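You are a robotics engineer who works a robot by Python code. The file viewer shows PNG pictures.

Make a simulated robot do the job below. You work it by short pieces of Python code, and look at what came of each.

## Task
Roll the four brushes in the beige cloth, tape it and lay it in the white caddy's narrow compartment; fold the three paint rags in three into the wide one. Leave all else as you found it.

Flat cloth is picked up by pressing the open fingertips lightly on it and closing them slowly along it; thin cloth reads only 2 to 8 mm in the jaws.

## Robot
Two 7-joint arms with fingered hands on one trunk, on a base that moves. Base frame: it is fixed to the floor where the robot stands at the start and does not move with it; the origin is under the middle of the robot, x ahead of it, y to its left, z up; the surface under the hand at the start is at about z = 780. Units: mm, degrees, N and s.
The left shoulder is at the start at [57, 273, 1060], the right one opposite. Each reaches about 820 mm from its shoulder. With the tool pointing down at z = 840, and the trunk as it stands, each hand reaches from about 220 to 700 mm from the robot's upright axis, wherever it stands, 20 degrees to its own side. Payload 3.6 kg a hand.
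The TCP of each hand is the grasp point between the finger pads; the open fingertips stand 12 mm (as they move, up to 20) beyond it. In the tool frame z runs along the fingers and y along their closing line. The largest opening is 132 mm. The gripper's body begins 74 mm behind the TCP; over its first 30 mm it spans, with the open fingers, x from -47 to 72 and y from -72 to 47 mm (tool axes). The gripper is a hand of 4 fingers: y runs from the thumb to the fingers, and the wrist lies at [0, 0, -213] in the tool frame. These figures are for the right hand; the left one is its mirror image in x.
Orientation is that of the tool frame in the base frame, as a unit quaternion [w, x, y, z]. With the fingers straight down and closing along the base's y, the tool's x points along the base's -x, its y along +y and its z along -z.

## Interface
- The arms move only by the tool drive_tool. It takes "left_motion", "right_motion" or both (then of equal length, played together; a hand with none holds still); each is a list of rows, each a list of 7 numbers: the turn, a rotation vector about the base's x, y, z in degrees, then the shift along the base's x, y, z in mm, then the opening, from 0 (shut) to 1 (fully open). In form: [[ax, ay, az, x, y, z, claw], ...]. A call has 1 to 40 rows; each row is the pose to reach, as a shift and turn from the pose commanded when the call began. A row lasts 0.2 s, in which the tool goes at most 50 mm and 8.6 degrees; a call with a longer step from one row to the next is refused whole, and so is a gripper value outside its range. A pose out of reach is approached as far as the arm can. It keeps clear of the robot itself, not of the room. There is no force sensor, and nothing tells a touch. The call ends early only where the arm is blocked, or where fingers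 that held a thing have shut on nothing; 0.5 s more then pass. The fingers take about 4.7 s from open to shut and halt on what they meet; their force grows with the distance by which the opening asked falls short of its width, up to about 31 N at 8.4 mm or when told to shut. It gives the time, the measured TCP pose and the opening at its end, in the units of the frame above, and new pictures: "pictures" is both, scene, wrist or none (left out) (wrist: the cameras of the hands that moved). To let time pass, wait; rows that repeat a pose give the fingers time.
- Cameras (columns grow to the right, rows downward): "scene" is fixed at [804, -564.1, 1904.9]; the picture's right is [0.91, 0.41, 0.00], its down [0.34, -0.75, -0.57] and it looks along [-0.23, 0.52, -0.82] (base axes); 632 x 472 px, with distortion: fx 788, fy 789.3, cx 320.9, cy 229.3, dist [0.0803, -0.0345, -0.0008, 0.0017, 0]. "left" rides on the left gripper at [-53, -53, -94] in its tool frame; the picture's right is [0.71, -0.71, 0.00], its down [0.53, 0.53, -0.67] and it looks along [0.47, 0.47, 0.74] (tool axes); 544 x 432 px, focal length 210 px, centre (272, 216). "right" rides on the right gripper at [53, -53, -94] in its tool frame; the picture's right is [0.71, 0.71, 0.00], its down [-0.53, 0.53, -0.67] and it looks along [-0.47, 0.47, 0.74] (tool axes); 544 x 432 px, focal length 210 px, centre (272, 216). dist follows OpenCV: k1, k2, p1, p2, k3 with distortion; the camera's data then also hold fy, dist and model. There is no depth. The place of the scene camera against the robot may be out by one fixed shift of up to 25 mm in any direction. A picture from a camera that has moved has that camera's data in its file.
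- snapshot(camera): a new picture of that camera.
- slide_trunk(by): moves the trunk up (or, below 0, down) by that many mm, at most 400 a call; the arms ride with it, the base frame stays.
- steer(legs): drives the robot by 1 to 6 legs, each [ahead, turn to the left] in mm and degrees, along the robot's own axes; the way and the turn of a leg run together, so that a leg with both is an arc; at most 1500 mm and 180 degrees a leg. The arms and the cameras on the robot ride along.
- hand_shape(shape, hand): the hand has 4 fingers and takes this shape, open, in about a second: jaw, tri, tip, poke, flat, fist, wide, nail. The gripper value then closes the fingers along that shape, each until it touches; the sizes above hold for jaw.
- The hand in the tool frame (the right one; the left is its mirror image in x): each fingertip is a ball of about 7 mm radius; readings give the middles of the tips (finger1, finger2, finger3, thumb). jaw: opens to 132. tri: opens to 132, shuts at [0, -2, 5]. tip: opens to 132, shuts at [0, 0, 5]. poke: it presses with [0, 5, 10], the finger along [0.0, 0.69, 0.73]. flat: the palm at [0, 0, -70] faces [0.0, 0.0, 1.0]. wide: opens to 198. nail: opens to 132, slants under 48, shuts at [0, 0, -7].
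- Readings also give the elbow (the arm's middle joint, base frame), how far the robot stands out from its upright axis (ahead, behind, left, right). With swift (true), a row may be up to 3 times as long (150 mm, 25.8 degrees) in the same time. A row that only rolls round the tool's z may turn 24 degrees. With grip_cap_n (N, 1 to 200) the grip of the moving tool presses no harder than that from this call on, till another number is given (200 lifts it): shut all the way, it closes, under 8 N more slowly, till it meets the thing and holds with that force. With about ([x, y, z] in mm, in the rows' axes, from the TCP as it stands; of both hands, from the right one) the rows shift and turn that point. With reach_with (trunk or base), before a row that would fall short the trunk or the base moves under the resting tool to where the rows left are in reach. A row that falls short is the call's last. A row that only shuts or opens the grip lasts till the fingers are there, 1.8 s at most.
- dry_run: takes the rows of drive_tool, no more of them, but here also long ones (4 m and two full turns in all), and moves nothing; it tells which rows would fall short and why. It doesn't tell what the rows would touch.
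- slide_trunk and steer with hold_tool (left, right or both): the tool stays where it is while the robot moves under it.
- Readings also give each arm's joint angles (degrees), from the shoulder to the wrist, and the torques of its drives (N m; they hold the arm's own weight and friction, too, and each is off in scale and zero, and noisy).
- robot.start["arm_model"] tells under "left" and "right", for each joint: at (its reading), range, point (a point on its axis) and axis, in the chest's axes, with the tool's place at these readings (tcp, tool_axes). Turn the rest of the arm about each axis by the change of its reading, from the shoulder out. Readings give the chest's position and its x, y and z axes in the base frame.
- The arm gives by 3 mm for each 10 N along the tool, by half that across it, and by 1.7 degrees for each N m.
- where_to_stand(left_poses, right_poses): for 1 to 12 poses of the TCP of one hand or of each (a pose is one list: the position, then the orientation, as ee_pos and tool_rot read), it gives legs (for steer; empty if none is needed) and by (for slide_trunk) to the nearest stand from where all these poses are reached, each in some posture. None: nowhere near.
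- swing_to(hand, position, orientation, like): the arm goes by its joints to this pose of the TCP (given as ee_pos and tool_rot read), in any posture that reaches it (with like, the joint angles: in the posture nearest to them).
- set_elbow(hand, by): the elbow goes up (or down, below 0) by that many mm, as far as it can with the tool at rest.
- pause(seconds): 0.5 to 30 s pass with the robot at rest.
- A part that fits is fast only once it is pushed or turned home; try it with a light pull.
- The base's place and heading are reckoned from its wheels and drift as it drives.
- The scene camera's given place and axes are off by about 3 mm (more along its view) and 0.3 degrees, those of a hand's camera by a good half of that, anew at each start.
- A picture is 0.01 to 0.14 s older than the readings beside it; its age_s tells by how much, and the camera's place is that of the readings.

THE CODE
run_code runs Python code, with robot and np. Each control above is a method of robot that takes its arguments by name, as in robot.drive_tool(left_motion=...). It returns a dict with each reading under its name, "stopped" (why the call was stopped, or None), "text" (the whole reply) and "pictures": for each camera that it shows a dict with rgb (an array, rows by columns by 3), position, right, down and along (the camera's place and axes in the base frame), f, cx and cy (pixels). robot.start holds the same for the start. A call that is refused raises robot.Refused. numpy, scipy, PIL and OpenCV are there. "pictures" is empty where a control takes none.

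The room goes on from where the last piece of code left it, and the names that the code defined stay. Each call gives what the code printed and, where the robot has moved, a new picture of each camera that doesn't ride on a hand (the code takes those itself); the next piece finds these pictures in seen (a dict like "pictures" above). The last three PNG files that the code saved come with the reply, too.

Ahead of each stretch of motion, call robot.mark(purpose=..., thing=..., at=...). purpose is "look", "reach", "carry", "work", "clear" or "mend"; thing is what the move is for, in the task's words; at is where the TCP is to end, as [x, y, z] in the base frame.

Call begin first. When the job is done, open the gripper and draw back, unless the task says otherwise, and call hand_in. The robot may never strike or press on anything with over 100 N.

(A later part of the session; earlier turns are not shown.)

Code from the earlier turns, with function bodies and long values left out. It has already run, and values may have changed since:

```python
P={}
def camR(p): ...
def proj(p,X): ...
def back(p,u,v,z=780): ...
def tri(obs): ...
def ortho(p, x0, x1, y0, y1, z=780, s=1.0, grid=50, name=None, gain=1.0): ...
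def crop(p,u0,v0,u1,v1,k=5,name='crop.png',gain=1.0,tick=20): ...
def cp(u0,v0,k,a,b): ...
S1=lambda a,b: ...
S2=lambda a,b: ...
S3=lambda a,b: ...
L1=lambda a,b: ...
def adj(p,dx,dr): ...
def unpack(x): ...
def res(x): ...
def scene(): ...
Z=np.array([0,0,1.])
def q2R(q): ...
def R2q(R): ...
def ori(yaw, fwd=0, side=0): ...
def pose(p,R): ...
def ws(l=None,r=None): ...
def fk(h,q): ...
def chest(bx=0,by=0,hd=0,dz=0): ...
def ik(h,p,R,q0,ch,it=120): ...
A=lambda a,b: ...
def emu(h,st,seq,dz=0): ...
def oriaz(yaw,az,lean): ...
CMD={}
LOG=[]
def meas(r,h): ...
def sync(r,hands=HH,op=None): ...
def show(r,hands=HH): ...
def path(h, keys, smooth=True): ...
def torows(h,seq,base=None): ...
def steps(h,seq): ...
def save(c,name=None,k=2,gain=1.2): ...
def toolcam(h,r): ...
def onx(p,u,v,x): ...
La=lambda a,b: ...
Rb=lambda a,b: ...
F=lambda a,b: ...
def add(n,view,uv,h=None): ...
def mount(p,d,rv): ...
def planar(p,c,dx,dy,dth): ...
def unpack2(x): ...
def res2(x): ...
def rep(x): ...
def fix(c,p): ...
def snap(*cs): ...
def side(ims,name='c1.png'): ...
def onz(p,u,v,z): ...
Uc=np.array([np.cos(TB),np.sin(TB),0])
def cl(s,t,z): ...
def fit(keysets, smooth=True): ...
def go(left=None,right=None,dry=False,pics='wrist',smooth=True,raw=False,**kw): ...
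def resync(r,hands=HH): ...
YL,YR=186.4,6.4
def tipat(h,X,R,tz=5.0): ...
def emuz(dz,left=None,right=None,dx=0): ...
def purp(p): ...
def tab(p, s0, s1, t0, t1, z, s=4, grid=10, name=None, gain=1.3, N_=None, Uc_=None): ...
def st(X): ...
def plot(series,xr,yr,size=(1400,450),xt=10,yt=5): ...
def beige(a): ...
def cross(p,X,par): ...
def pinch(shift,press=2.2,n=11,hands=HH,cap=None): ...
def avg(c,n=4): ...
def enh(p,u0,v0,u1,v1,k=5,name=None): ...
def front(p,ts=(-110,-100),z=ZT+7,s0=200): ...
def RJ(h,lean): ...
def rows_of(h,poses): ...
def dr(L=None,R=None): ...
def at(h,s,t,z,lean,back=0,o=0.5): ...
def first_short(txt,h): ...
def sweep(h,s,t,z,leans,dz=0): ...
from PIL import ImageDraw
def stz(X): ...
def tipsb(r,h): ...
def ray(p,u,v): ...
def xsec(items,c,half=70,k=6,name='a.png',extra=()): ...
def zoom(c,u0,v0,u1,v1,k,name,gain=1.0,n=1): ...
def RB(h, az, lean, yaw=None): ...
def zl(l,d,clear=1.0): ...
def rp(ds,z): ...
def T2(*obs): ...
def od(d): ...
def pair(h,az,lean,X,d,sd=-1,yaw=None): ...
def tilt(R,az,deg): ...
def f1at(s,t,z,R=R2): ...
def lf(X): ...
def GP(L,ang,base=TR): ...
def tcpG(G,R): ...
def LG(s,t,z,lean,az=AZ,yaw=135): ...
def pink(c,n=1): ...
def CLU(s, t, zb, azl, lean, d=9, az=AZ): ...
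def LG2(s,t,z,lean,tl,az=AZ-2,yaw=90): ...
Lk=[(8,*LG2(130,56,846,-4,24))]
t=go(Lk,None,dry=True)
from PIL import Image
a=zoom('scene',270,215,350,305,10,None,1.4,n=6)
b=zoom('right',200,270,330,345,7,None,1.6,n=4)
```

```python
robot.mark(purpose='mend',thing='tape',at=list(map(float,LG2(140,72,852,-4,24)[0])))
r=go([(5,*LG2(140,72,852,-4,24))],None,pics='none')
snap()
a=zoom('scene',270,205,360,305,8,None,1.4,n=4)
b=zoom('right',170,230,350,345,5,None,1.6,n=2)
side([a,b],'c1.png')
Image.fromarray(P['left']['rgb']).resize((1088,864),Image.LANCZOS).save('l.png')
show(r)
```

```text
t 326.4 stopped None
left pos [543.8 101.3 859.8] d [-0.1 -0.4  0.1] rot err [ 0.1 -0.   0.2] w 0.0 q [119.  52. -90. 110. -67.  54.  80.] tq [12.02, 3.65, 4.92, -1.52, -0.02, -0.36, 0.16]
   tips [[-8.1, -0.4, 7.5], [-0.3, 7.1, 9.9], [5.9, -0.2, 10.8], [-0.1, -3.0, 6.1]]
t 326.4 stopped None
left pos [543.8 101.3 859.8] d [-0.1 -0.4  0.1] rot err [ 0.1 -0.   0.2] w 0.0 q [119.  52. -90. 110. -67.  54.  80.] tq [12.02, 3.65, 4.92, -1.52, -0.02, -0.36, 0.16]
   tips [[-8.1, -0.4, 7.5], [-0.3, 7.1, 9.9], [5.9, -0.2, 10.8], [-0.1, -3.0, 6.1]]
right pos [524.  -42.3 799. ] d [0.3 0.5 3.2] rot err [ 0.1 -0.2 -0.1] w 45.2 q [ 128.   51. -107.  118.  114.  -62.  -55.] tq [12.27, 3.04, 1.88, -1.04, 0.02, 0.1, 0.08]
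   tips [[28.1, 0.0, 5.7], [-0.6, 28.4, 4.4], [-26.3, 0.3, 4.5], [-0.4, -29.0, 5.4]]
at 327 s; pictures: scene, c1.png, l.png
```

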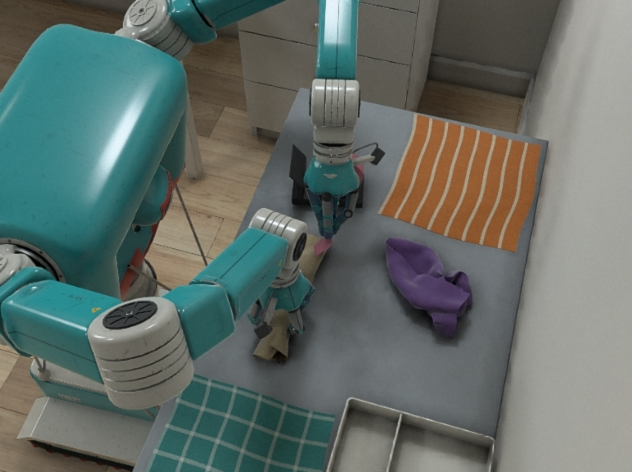

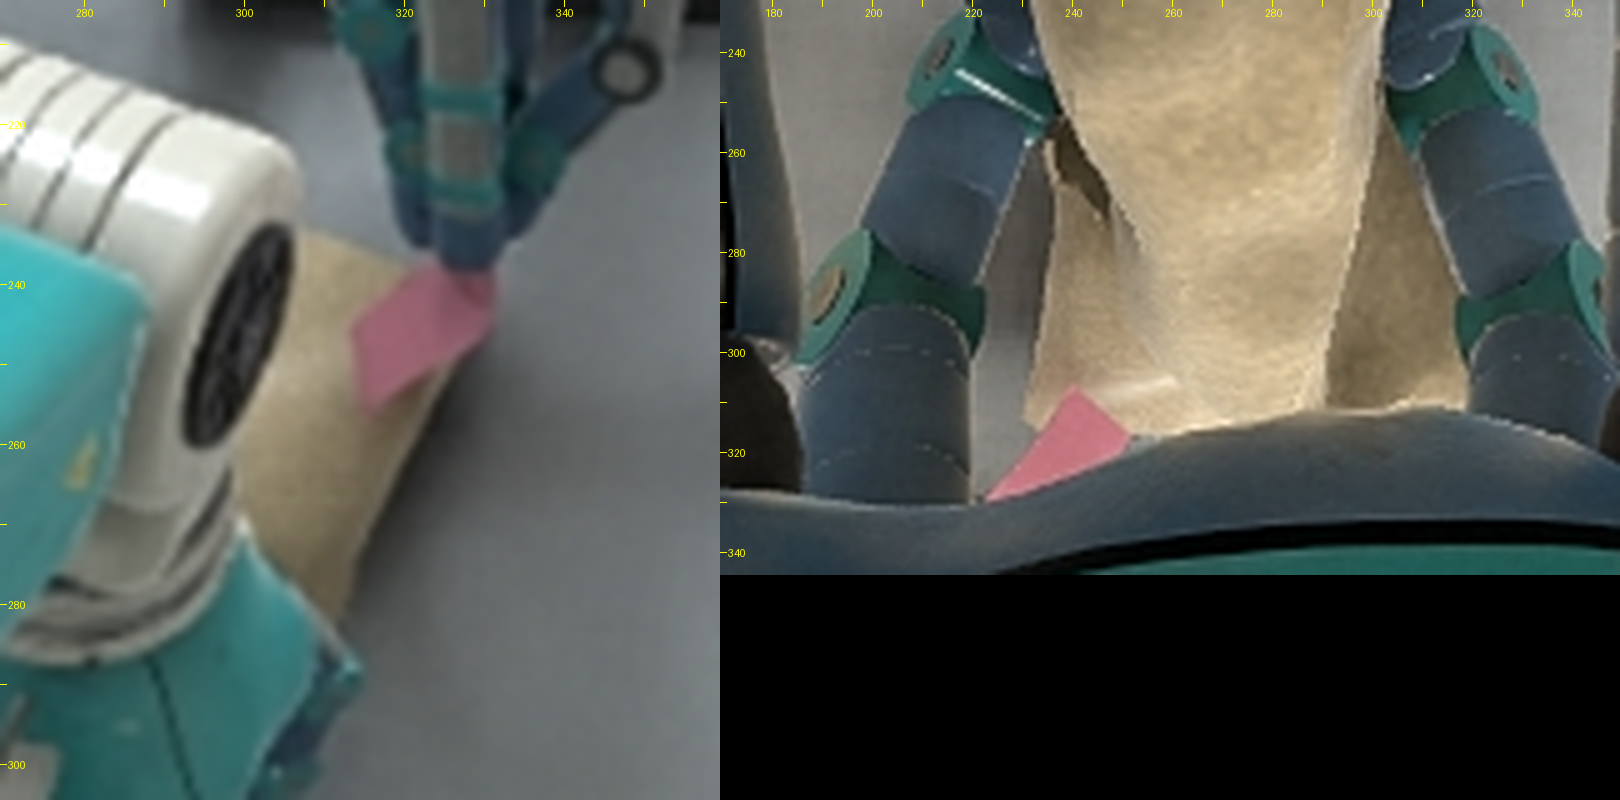

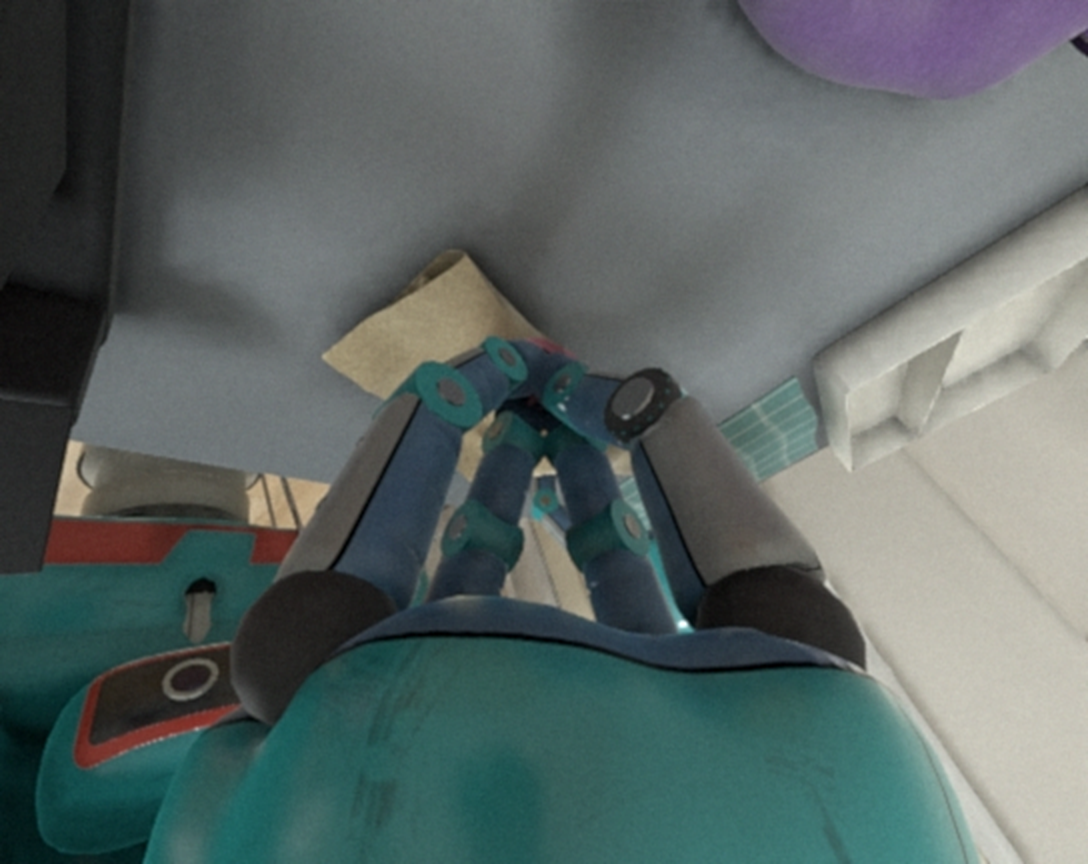

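```python
A=T2(('scene',315.4,256.5),('right',240.2,306.8)); B=T2(('scene',313.2,245.2),('right',251.3,317))
p,R=CMD['left'][:2]
print('tool frame',R.inv().apply(A-p).round(1),R.inv().apply(B-p).round(1),np.linalg.norm(A-B))
a=zoom('right',150,0,400,330,3,None,1.7,n=4)
b=zoom('scene',240,290,320,375,11,None,1.6,n=6)
side([a,b],'c1.png')
zoom('left',150,110,300,215,7,'c2.png',1.3,n=6)
```

```text
[125.3  45.7 808.9] [0.4 0.4]
[115.4  65.6 809.4] [0.6 0.6]
tool frame [ 5.3 20.2 56.8] [-13.3  27.8  47.4] 22.224760966093655
at 329 s; pictures: c1.png, c2.png
```

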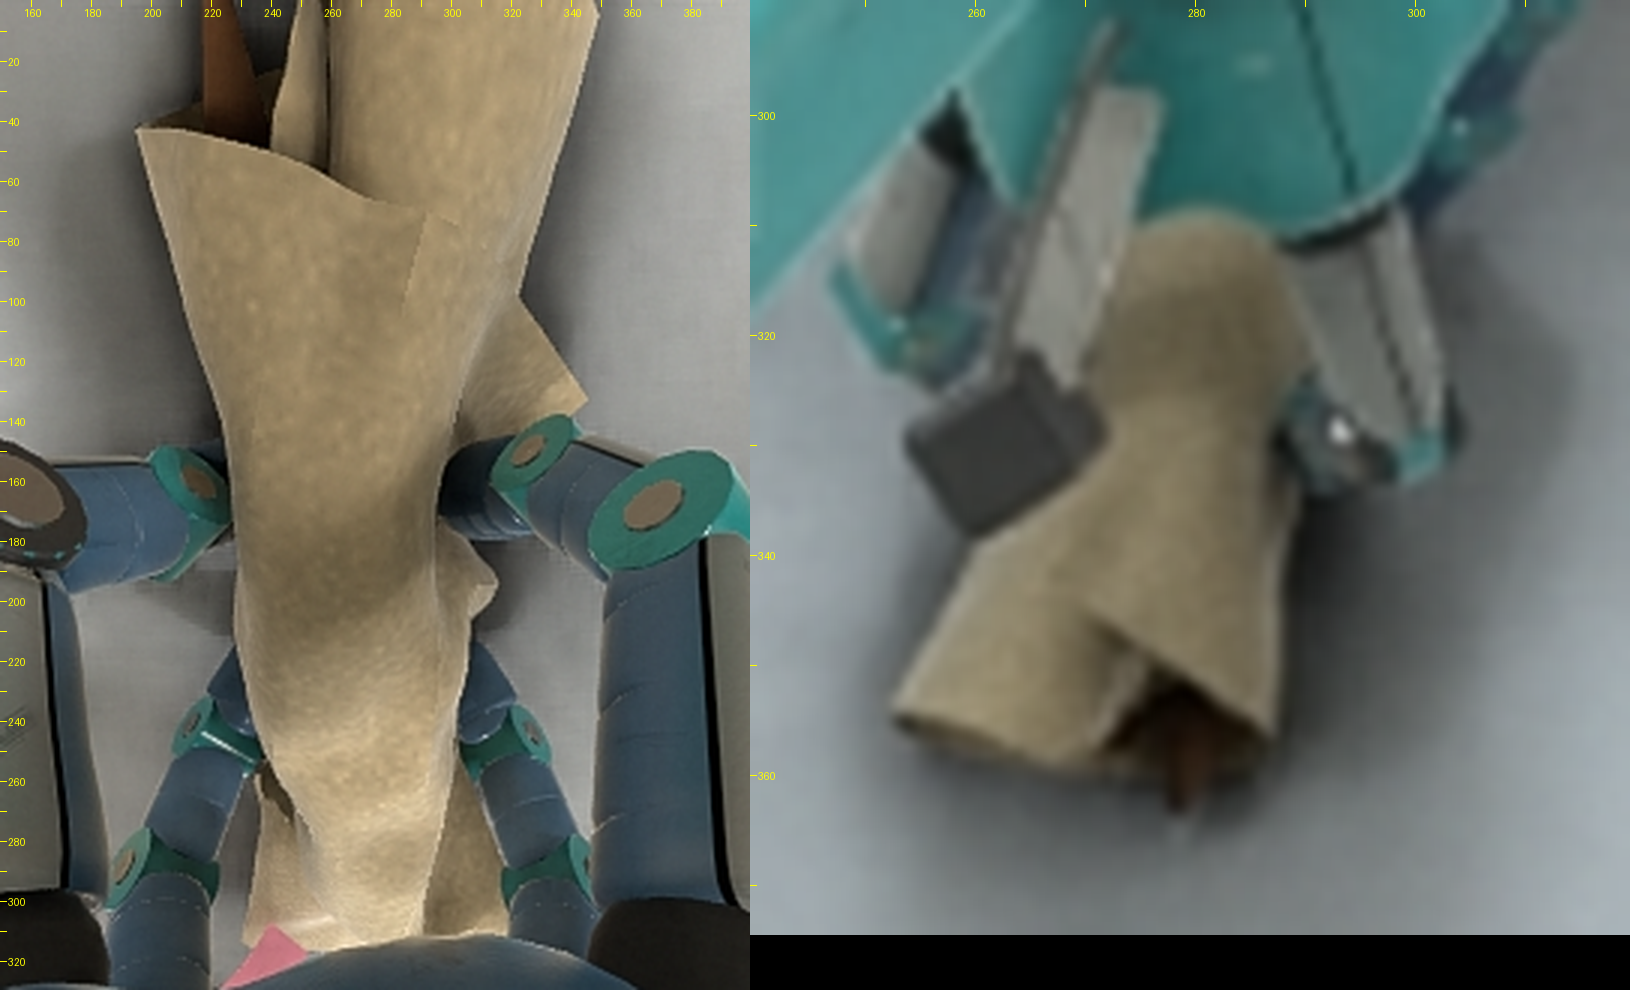

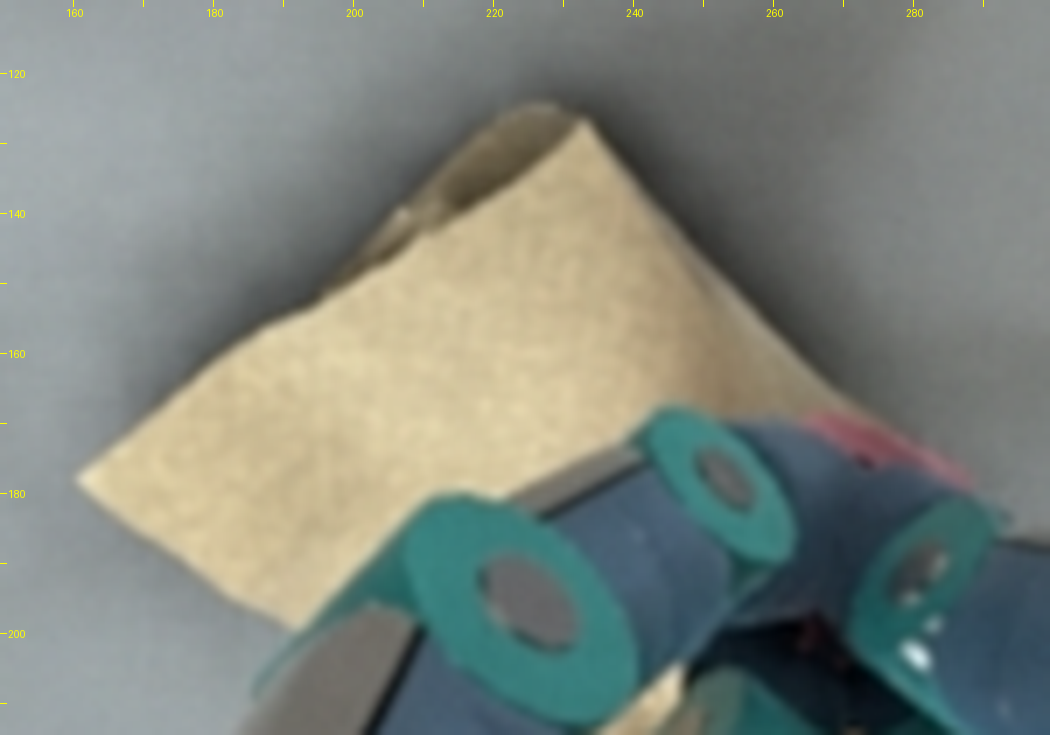

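```python
def vcam(h,pos,R):
    # virtual camera for a hand pose, from the present one
    p=P[h]; t,R0=CMD[h][:2]; M=R*R0.inv(); q=dict(p)
    q['position']=pos+M.apply(np.asarray(p['position'])-t)
    for k in('right','down','along'): q[k]=M.apply(p[k])
    return q
ims=[]
for prm in [(125,125,935,-4,30),(125,110,925,-4,42),(150,100,920,10,40)]:
    pos,R,o=LG2(*prm); q=vcam('left',pos,R)
    I=Image.fromarray(P['left']['rgb']); d=ImageDraw.Draw(I)
    for s_ in (20,85,130,235):
        uv=proj(q,np.array([cl(s_,t_,790) for t_ in np.linspace(-160,90,11)])); d.line([tuple(x) for x in uv],fill='red' if s_ in(85,130) else 'yellow')
    ims.append(I); print(prm,np.round(stz(q['position'])),dr([(pos,R,0.0)])[:120])
side(ims,'c1.png')
```

```text
(125, 125, 935, -4, 30) [ 162.  228. 1000.] every row is in reach
left fingertips at the last pose, as now bent (base frame): [[522.0, 156.0, 931.0], [517.0, 147.0,
(125, 110, 925, -4, 42) [161. 224. 968.] every row is in reach
left fingertips at the last pose, as now bent (base frame): [[524.0, 141.0, 920.0], [519.0, 132.0,
(150, 100, 920, 10, 40) [211. 205. 956.] every row is in reach
left fingertips at the last pose, as now bent (base frame): [[550.0, 134.0, 915.0], [545.0, 126.0,
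at 329 s; pictures: scene, c1.png
```

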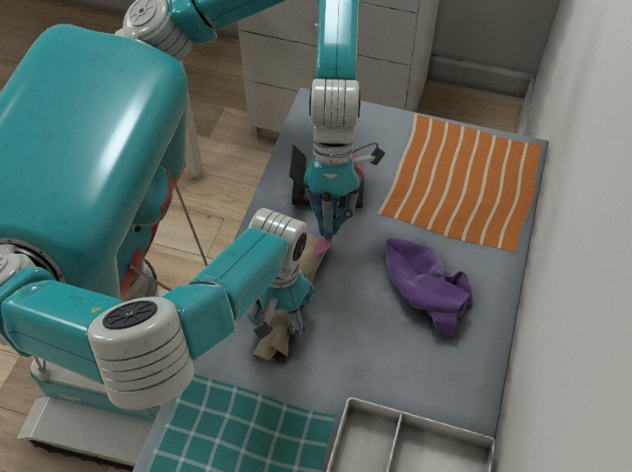

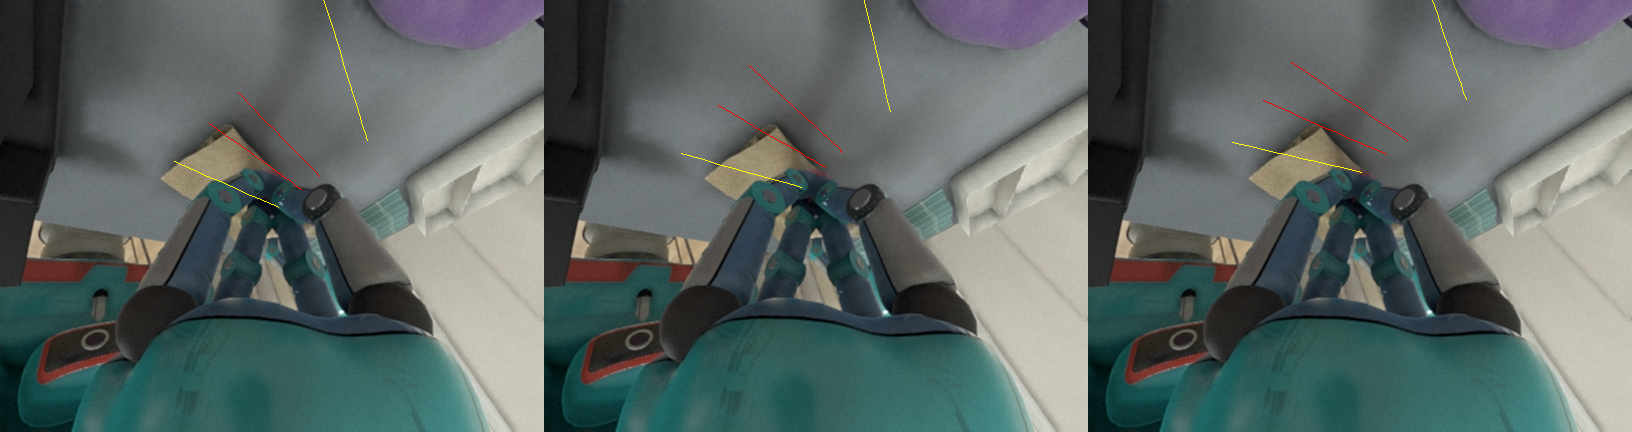

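```python
robot.mark(purpose='mend',thing='beige cloth',at=list(map(float,cl(70,-40,860))))
pR,RR0,_=CMD['right']
Lw=LG2(140,115,928,8,36)
Lk=[(3,*LG2(142,80,880,-2,26)),(6,*Lw)]
Rk=[(3,pR+Z*2,RR0,0.48),(3,pR+Z*32,RR0,0.56),(7,cl(70,-40,862),ori(YR),0.9)]
t=go(Lk,Rk,dry=True)
if t.startswith('every'):
    r=go(Lk,Rk,pics='none')
    r=robot.hand_shape(shape='tip',hand='right'); CMD['right'][2]=1.0; show(r)
    snap()
    for c in ('left','right'): Image.fromarray(np.clip(P[c]['rgb']*1.3,0,255).astype('uint8')).resize((1088,864),Image.LANCZOS).save(c+'.png')
```

```text
13 rows {'left': (np.float64(10.6), np.float64(2.4)), 'right': (np.float64(12.6), np.float64(6.9))}
every row is in reach
left fingertips at the last pose, as now bent (base frame): [[539.0, 148.0, 923.0], [533.0, 139.0, 927.0], [541.0, 135.0, 930.0], [543.0, 143.0, 929.0]]
right fingertips at the last pose, as now bent (base frame): [[460.0, -24.0, 858.0], [485.0, 8.0, 858.0], [514.0, -18.0, 858.0], [492.0, -49.0, 858.0]]
t 332.2 stopped None
left pos [540.4 146.6 934.9] d [-0.1  0.3  0.1] rot err [-0.1 -0.1  0. ] w 0.0 q [111.  62. -78. 101. -44.  65.  57.] tq [12.87, 2.18, 5.01, -2.15, 0.34, -0.28, 0.12]
   tips [[-8.1, -0.4, 7.5], [-0.3, 7.1, 9.9], [5.9, -0.2, 10.8], [-0.1, -3.0, 6.1]]
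right pos [488.6 -20.8 863. ] d [ 0.6 -0.2  1. ] rot err [ 0.1 -0.1 -0.3] w 119.0 q [ 142.   49. -110.  118.  128.  -62.   -8.] tq [11.79, 4.12, 2.55, -2.66, 0.03, 0.01, 0.0]
   tips [[65.9, 0.2, 5.8], [-0.1, 65.6, 4.8], [-66.8, -0.7, 6.6], [0.5, -67.6, 5.4]]
t 333.1 stopped None
left pos [540.4 146.7 934.7] d [-0.1  0.4 -0.1] rot err [-0.1 -0.1  0. ] w 0.0 q [111.  62. -78. 101. -44.  65.  57.] tq [12.52, 2.57, 4.97, -1.99, 0.41, -0.29, 0.13]
   tips [[-8.1, -0.4, 7.5], [-0.3, 7.1, 9.9], [5.9, -0.2, 10.8], [-0.1, -3.0, 6.1]]
right pos [489.  -20.9 862.8] d [ 1.  -0.3  0.8] rot err [ 0.1 -0.1 -0.1] w 131.8 q [ 142.   49. -110.  118.  128.  -62.   -9.] tq [12.24, 3.66, 2.4, -2.46, 0.02, 0.01, 0.06]
   tips [[92.6, 0.1, -7.0], [-0.6, 73.4, 4.6], [-94.4, 0.7, -6.6], [-0.1, -72.6, 5.3]]
at 333 s; pictures: scene, left.png, right.png
```

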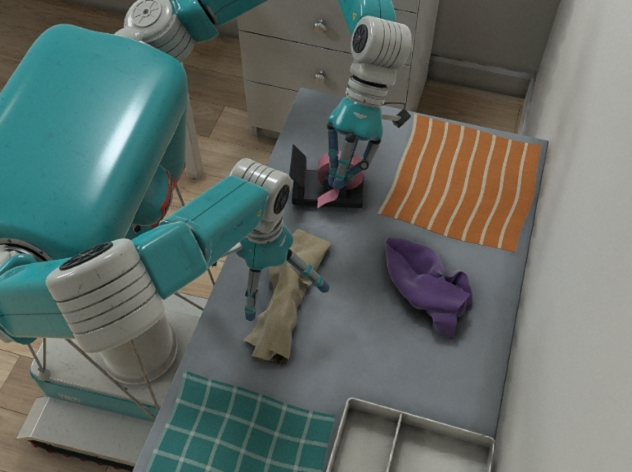

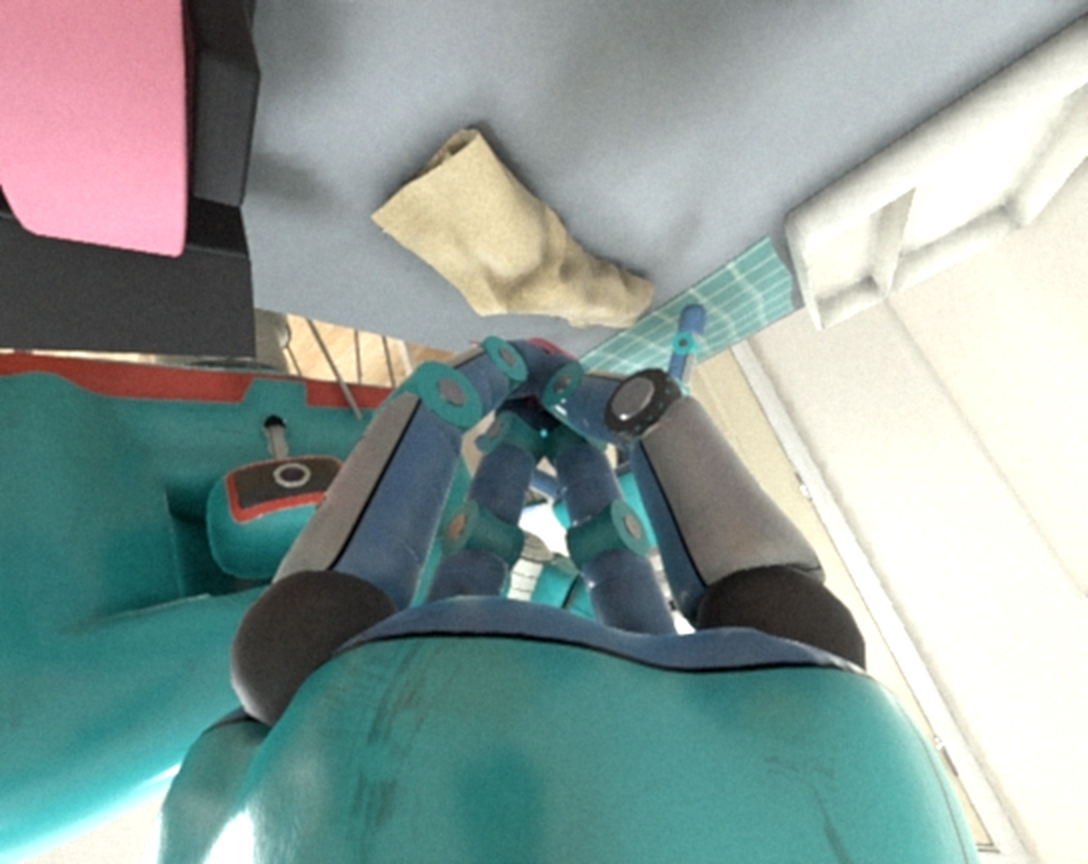

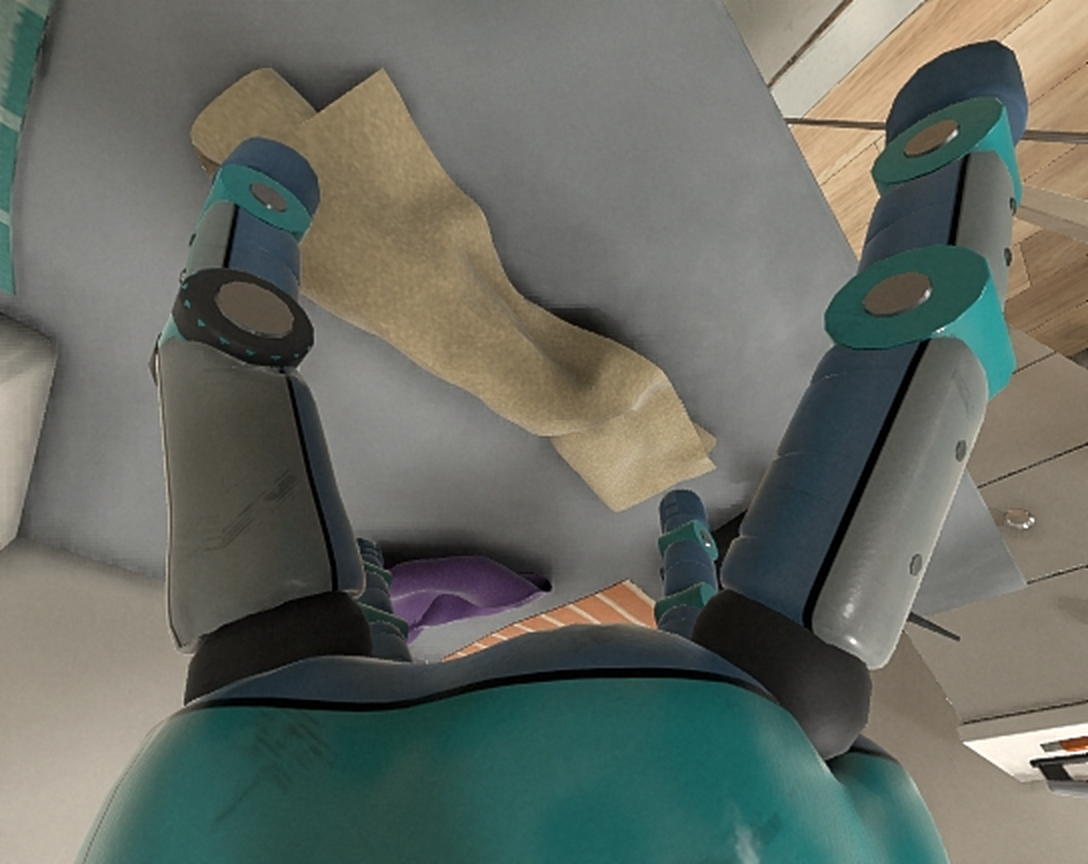

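```python
ims=[tab(P['right'],20,160,-180,120,786,s=4,gain=1.4),tab(P['left'],20,160,-180,120,786,s=4,gain=1.0),tab(P['scene'],20,160,-180,120,786,s=4,gain=1.4)]
I=Image.new('RGB',(ims[0].width,sum(i.height for i in ims)))
y=0
for i in ims: I.paste(i,(0,y)); y+=i.height
I.save('c1.png')
a=zoom('right',150,20,380,270,4,None,1.6,n=3); b=zoom('left',175,55,335,175,6,None,1.0,n=4); side([a,b],'c2.png')
```

```text
at 333 s; pictures: c1.png, c2.png
```

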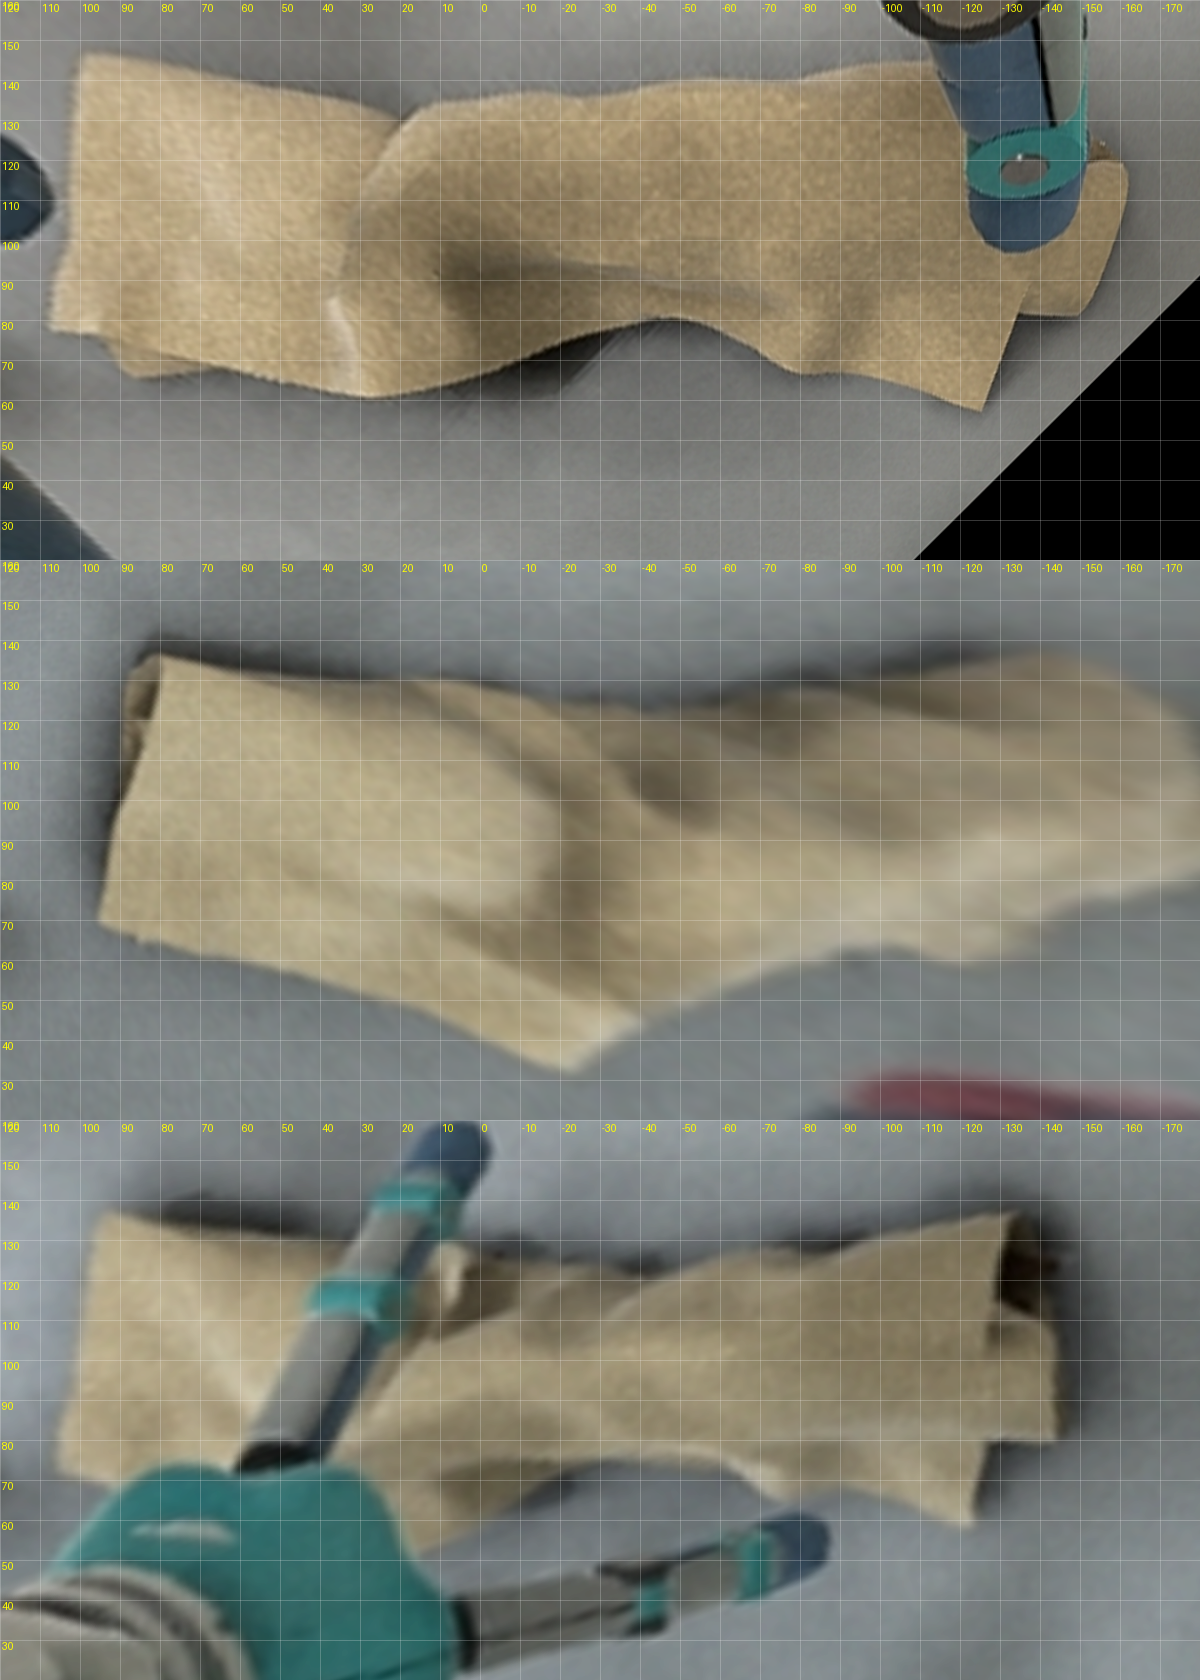

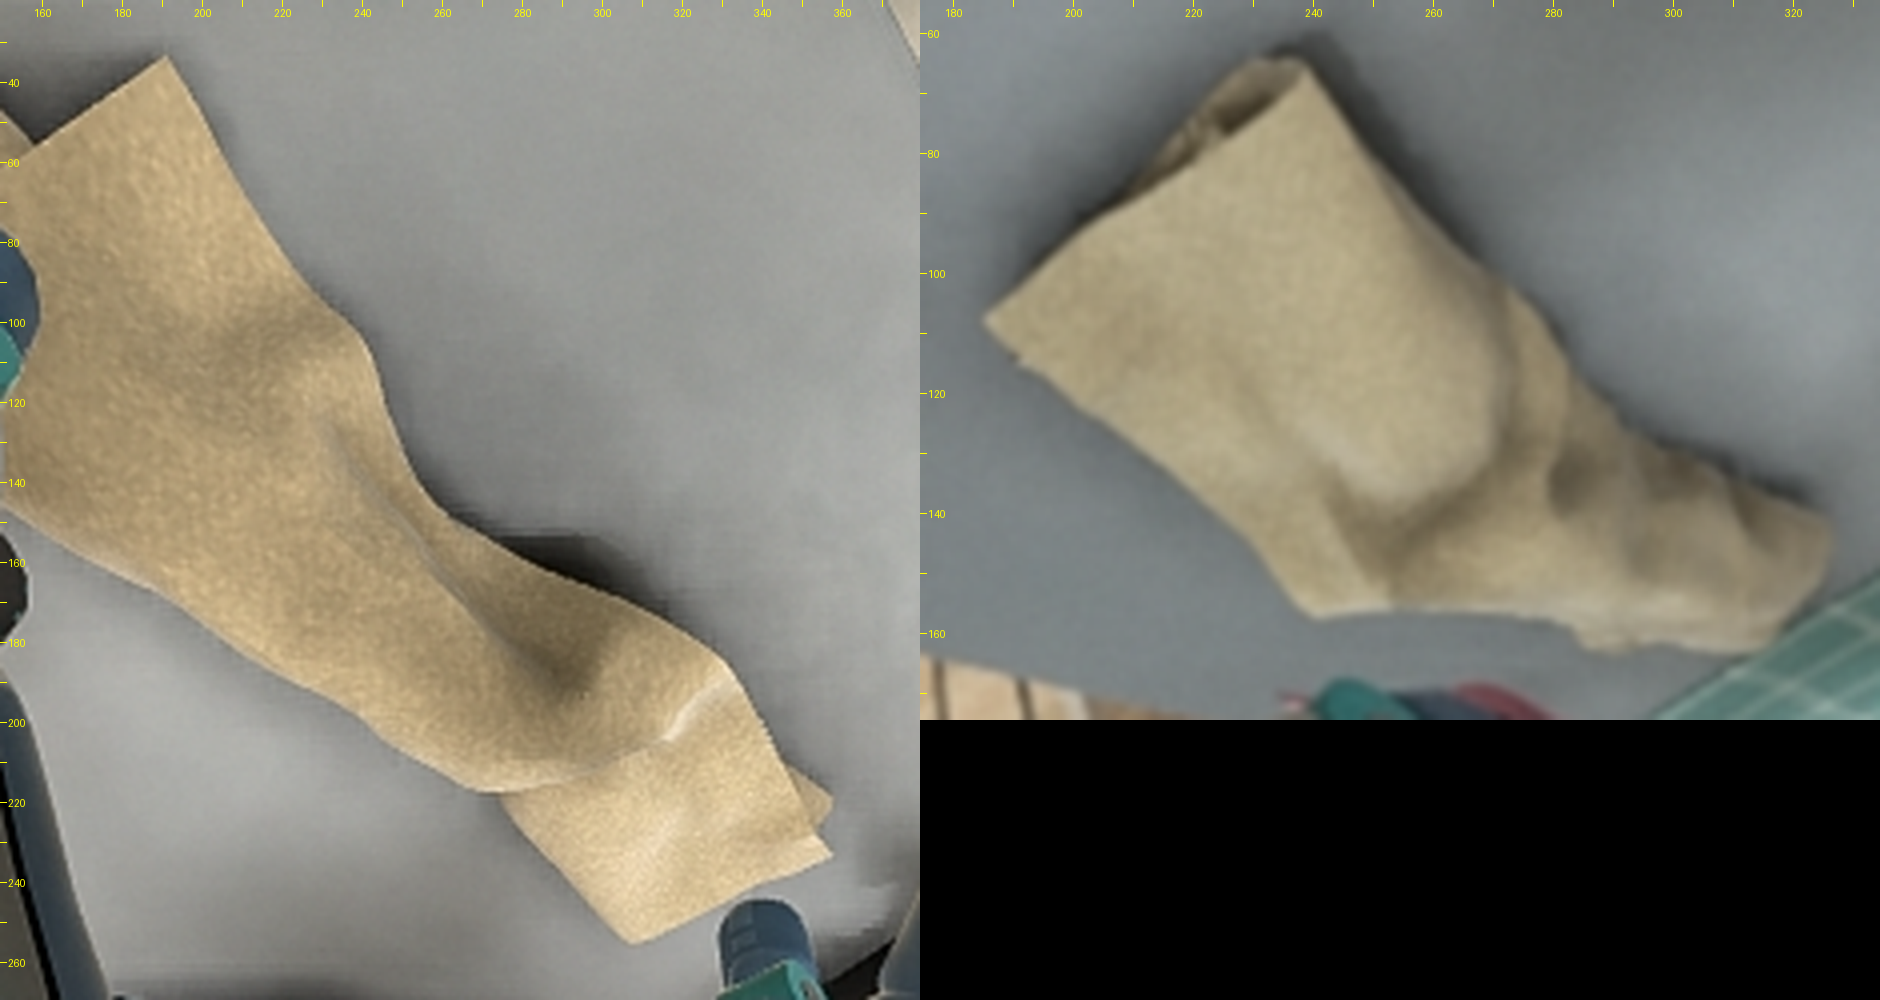

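```python
A=T2(('right',331,185),('left',240,157))
T2(('right',357.5,233),('left',185,108))
T2(('right',357.5,219),('left',190.5,115))
T2(('right',307,255),('left',238,65))
T2(('right',317,204),('left',244,140))
T2(('right',270,217),('left',270,122))
# edge of the tail in 3D: match the two silhouettes by epipolar search
er=np.array([(352,222),(344,205),(338,194),(331,185),(320,176),(305,168),(290,162),(275,155),(262,148),(255,140),(248,126),(243,110),(238,101)],float)
el=np.array([(192,115),(200,121),(210,128),(220,137),(229,144),(235,152),(240,157),(248,156.5),(256,156),(266,156),(276,157.5),(283,158.5),(286,162)],float)
ee=np.concatenate([np.linspace(el[i],el[i+1],12) for i in range(len(el)-1)])
for u,v in er:
    res=[tri([(P['right'],u,v),(P['left'],a,b)]) for a,b in ee]
    j=int(np.argmin([np.sum(e) for X,e in res])); print((u,v),ee[j].round(),stz(res[j][0]).round(1),res[j][1])
```

```text
[ 54.8  10.4 810.5] [0. 0.]
[ 74.8  99.5 792.6] [0.7 0.7]
[ 65.4  86.1 786.5] [0.4 0.4]
[139.3  87.5 794.8] [0.2 0.2]
[ 77.7  23.  804.3] [0.3 0.3]
[118.2   7.8 800.3] [4.3 4.3]
(np.float64(352.0), np.float64(222.0)) [204. 124.] [ 69.3  75.3 796.3] [0.1 0.1]
(np.float64(344.0), np.float64(205.0)) [219. 136.] [ 62.5  48.4 797. ] [0. 0.]
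(np.float64(338.0), np.float64(194.0)) [227. 143.] [ 59.   32.2 798. ] [0. 0.]
(np.float64(331.0), np.float64(185.0)) [240. 157.] [ 54.8  10.4 810.5] [0. 0.]
(np.float64(320.0), np.float64(176.0)) [246. 157.] [ 56.6  -1.1 807.5] [0.1 0.1]
(np.float64(305.0), np.float64(168.0)) [254. 156.] [ 61.2 -14.6 805.7] [0.1 0.1]
(np.float64(290.0), np.float64(162.0)) [261. 156.] [ 66.3 -26.9 805.2] [0. 0.]
(np.float64(275.0), np.float64(155.0)) [269. 156.] [ 70.7 -39.4 805.1] [0.2 0.2]
(np.float64(262.0), np.float64(148.0)) [274. 157.] [ 73.5 -50.4 805.2] [0.2 0.2]
(np.float64(255.0), np.float64(140.0)) [276. 158.] [ 73.2 -57.6 803.2] [0. 0.]
(np.float64(248.0), np.float64(126.0)) [277. 158.] [ 70.7 -67.2 799. ] [0.2 0.2]
(np.float64(243.0), np.float64(110.0)) [277. 158.] [ 66.3 -75.8 793. ] [0.2 0.2]
(np.float64(238.0), np.float64(101.0)) [278. 158.] [ 65.2 -82.  790.8] [0.2 0.2]
at 333 s; pictures: none, as the robot has not moved
```

```python
Rp=ori(YR+4,4,0)
robot.mark(purpose='mend',thing='beige cloth',at=list(map(float,cl(64,8,794.5))))
o0=50/132
Rk=[(9,cl(64,6,832),Rp,0.56),(6,cl(64,8,797),Rp,o0),(2,cl(64,8,794.3),Rp,o0)]
t=go(None,Rk,dry=True)
if t.startswith('every'):
    r=go(None,Rk,pics='none',grip_cap_n=15)
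    print([np.round(x,1) for x in tipsb(r,'right')])
    snap()
    a=zoom('right',150,80,400,300,3,None,1.6); b=zoom('left',175,55,335,175,6,None,1.0); side([a,b],'c2.png')
```

```text
17 rows {'right': (np.float64(8.2), np.float64(0.6))}
every row is in reach
right fingertips at the last pose, as now bent (base frame): [[385.0, 10.0, 795.0], [464.0, 98.0, 790.0], [569.0, 43.0, 808.0], [491.0, -45.0, 790.0]]
t 337.0 stopped None
right pos [476.7  26.1 795.3] d [-0.  -0.3  1. ] rot err [-0.2  0.1 -0.1] w 50.3 q [ 140.   35. -113.  117.  119.  -51.   -0.] tq [13.01, 5.81, 2.31, -1.83, -0.01, 0.02, 0.0]
   tips [[96.1, -0.4, -8.7], [-0.8, 31.9, 5.3], [-90.0, -0.3, -4.4], [0.3, -30.6, 5.3]]
[array([-32.3,   0.7, 797.5]), array([ 62.9,  39.6, 789.8]), array([153.3,  13.6, 805.8]), array([ 66.1, -22.8, 790.2])]
at 337 s; pictures: scene, c2.png
```

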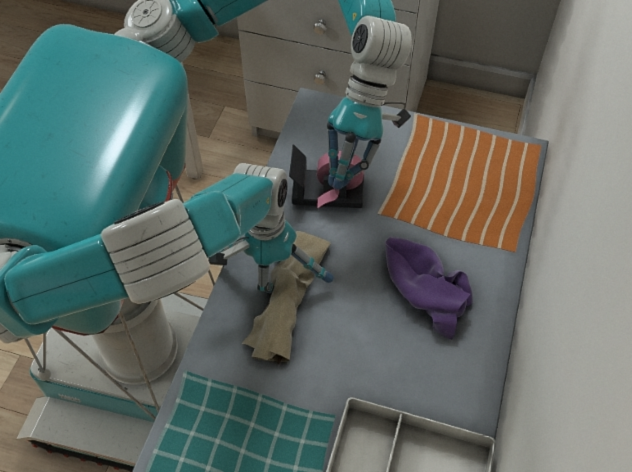

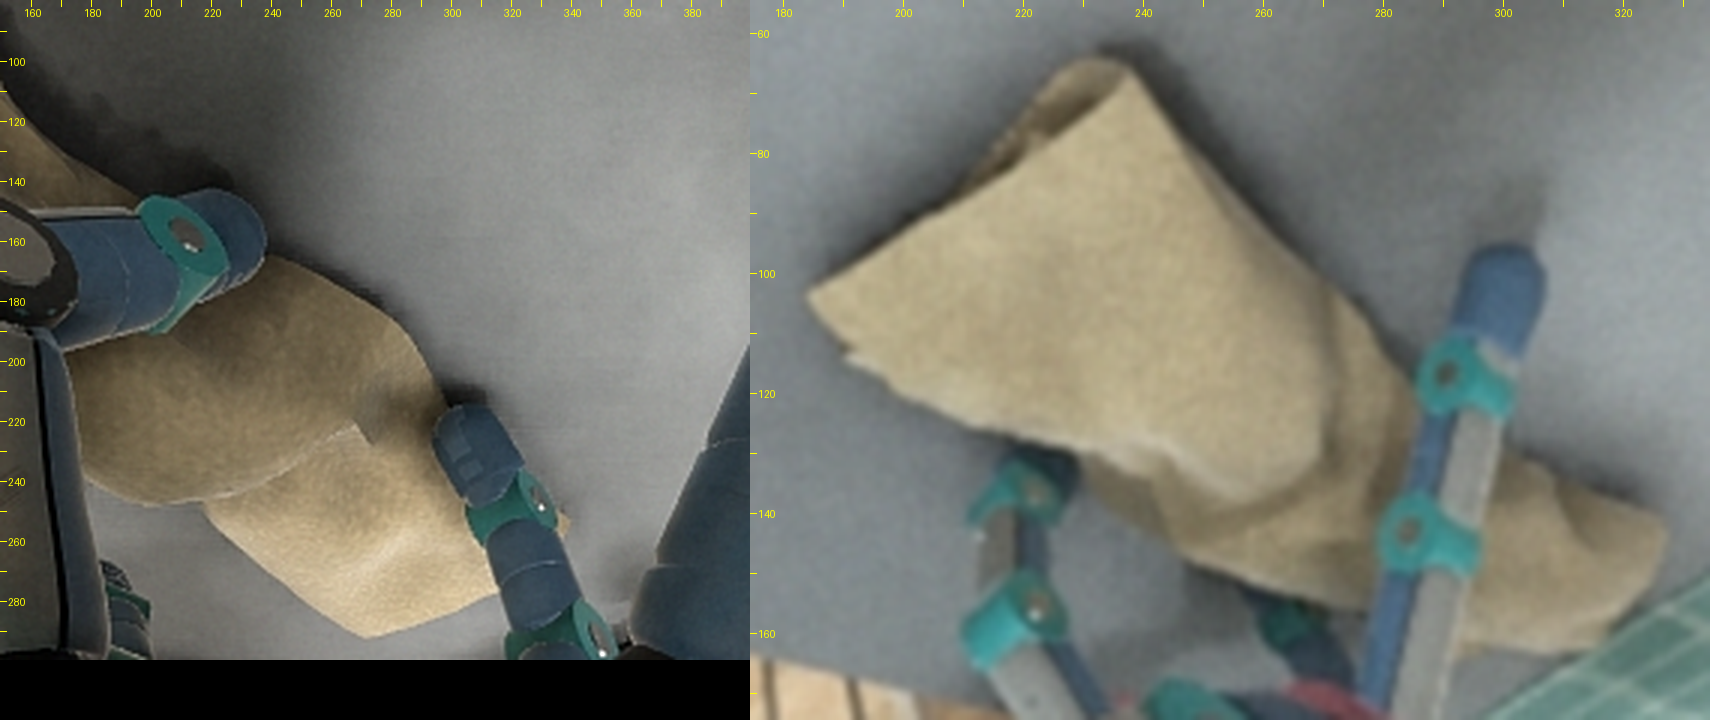

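```python
ims=[tab(P['right'],30,130,-70,90,786,s=6,gain=1.6),tab(P['left'],30,130,-70,90,786,s=6,gain=1.0)]
for I in ims:
    d=ImageDraw.Draw(I)
    for X in tipsb(r,'right'):
        x,y=(90-X[1])*6,(130-X[0])*6; d.ellipse([x-42,y-42,x+42,y+42],outline='red')
side(ims,'c1.png')
er=np.array([(240,164),(255,171),(270,180),(283,189),(291,202),(296,212)],float)
el=np.array([(210,124),(220,127),(228,130),(234,138),(241,142),(247,147),(256,150),(266,153),(276,156)],float)
ee=np.concatenate([np.linspace(el[i],el[i+1],12) for i in range(len(el)-1)])
for u,v in er:
    res=[tri([(P['right'],u,v),(P['left'],a,b)]) for a,b in ee]
    j=int(np.argmin([np.sum(e) for X,e in res])); print((u,v),ee[j].round(),stz(res[j][0]).round(1),res[j][1])
```

```text
(np.float64(240.0), np.float64(164.0)) [254. 149.] [ 62.7 -20.5 793. ] [0. 0.]
(np.float64(255.0), np.float64(171.0)) [249. 148.] [ 60.6 -12.2 791.4] [0. 0.]
(np.float64(270.0), np.float64(180.0)) [243. 144.] [ 59.9  -1.3 787.9] [0.1 0.1]
(np.float64(283.0), np.float64(189.0)) [237. 140.] [ 59.8   9.7 785.1] [0. 0.]
(np.float64(291.0), np.float64(202.0)) [232. 136.] [ 62.3  20.9 784.8] [0.1 0.1]
(np.float64(296.0), np.float64(212.0)) [228. 130.] [ 66.1  31.3 782.8] [0.1 0.1]
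at 337 s; pictures: c1.png
```

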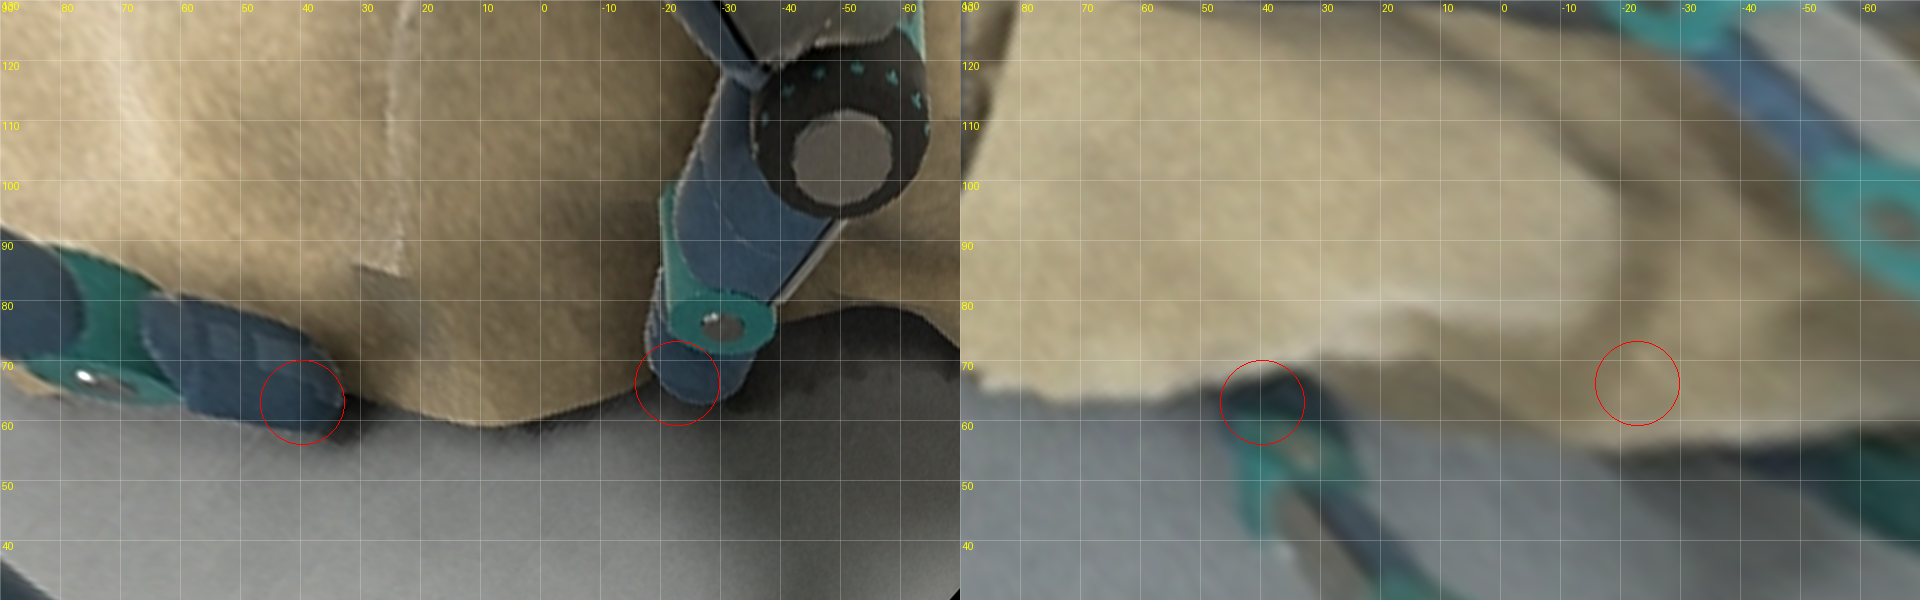

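```python
p0,R0,o=CMD['right']
S=[(p0+Uc*7*min(1,(i+1)/6)-Z*0.5,R0,0.0) for i in range(10)]
r=go(None,S,raw=True,pics='none')
if r['stopped']: resync(r,('right',))
snap()
a=zoom('right',150,80,400,300,3,None,1.6); b=zoom('left',175,55,335,175,6,None,1.0); side([a,b],'c2.png')
```

```text
t 339.5 stopped None
right pos [483.3  28.6 797.2] d [-0.4  1.4  3.4] rot err [-0.  -0.  -0.1] w 0.0 q [ 140.   35. -112.  116.  120.  -52.   -2.] tq [10.59, 4.08, 0.92, -1.43, -0.04, -0.04, 0.09]
   tips [[93.8, 0.4, -7.6], [0.8, 3.1, 8.9], [-92.9, -0.2, -5.5], [0.5, -8.2, 8.4]]
at 340 s; pictures: scene, c2.png
```

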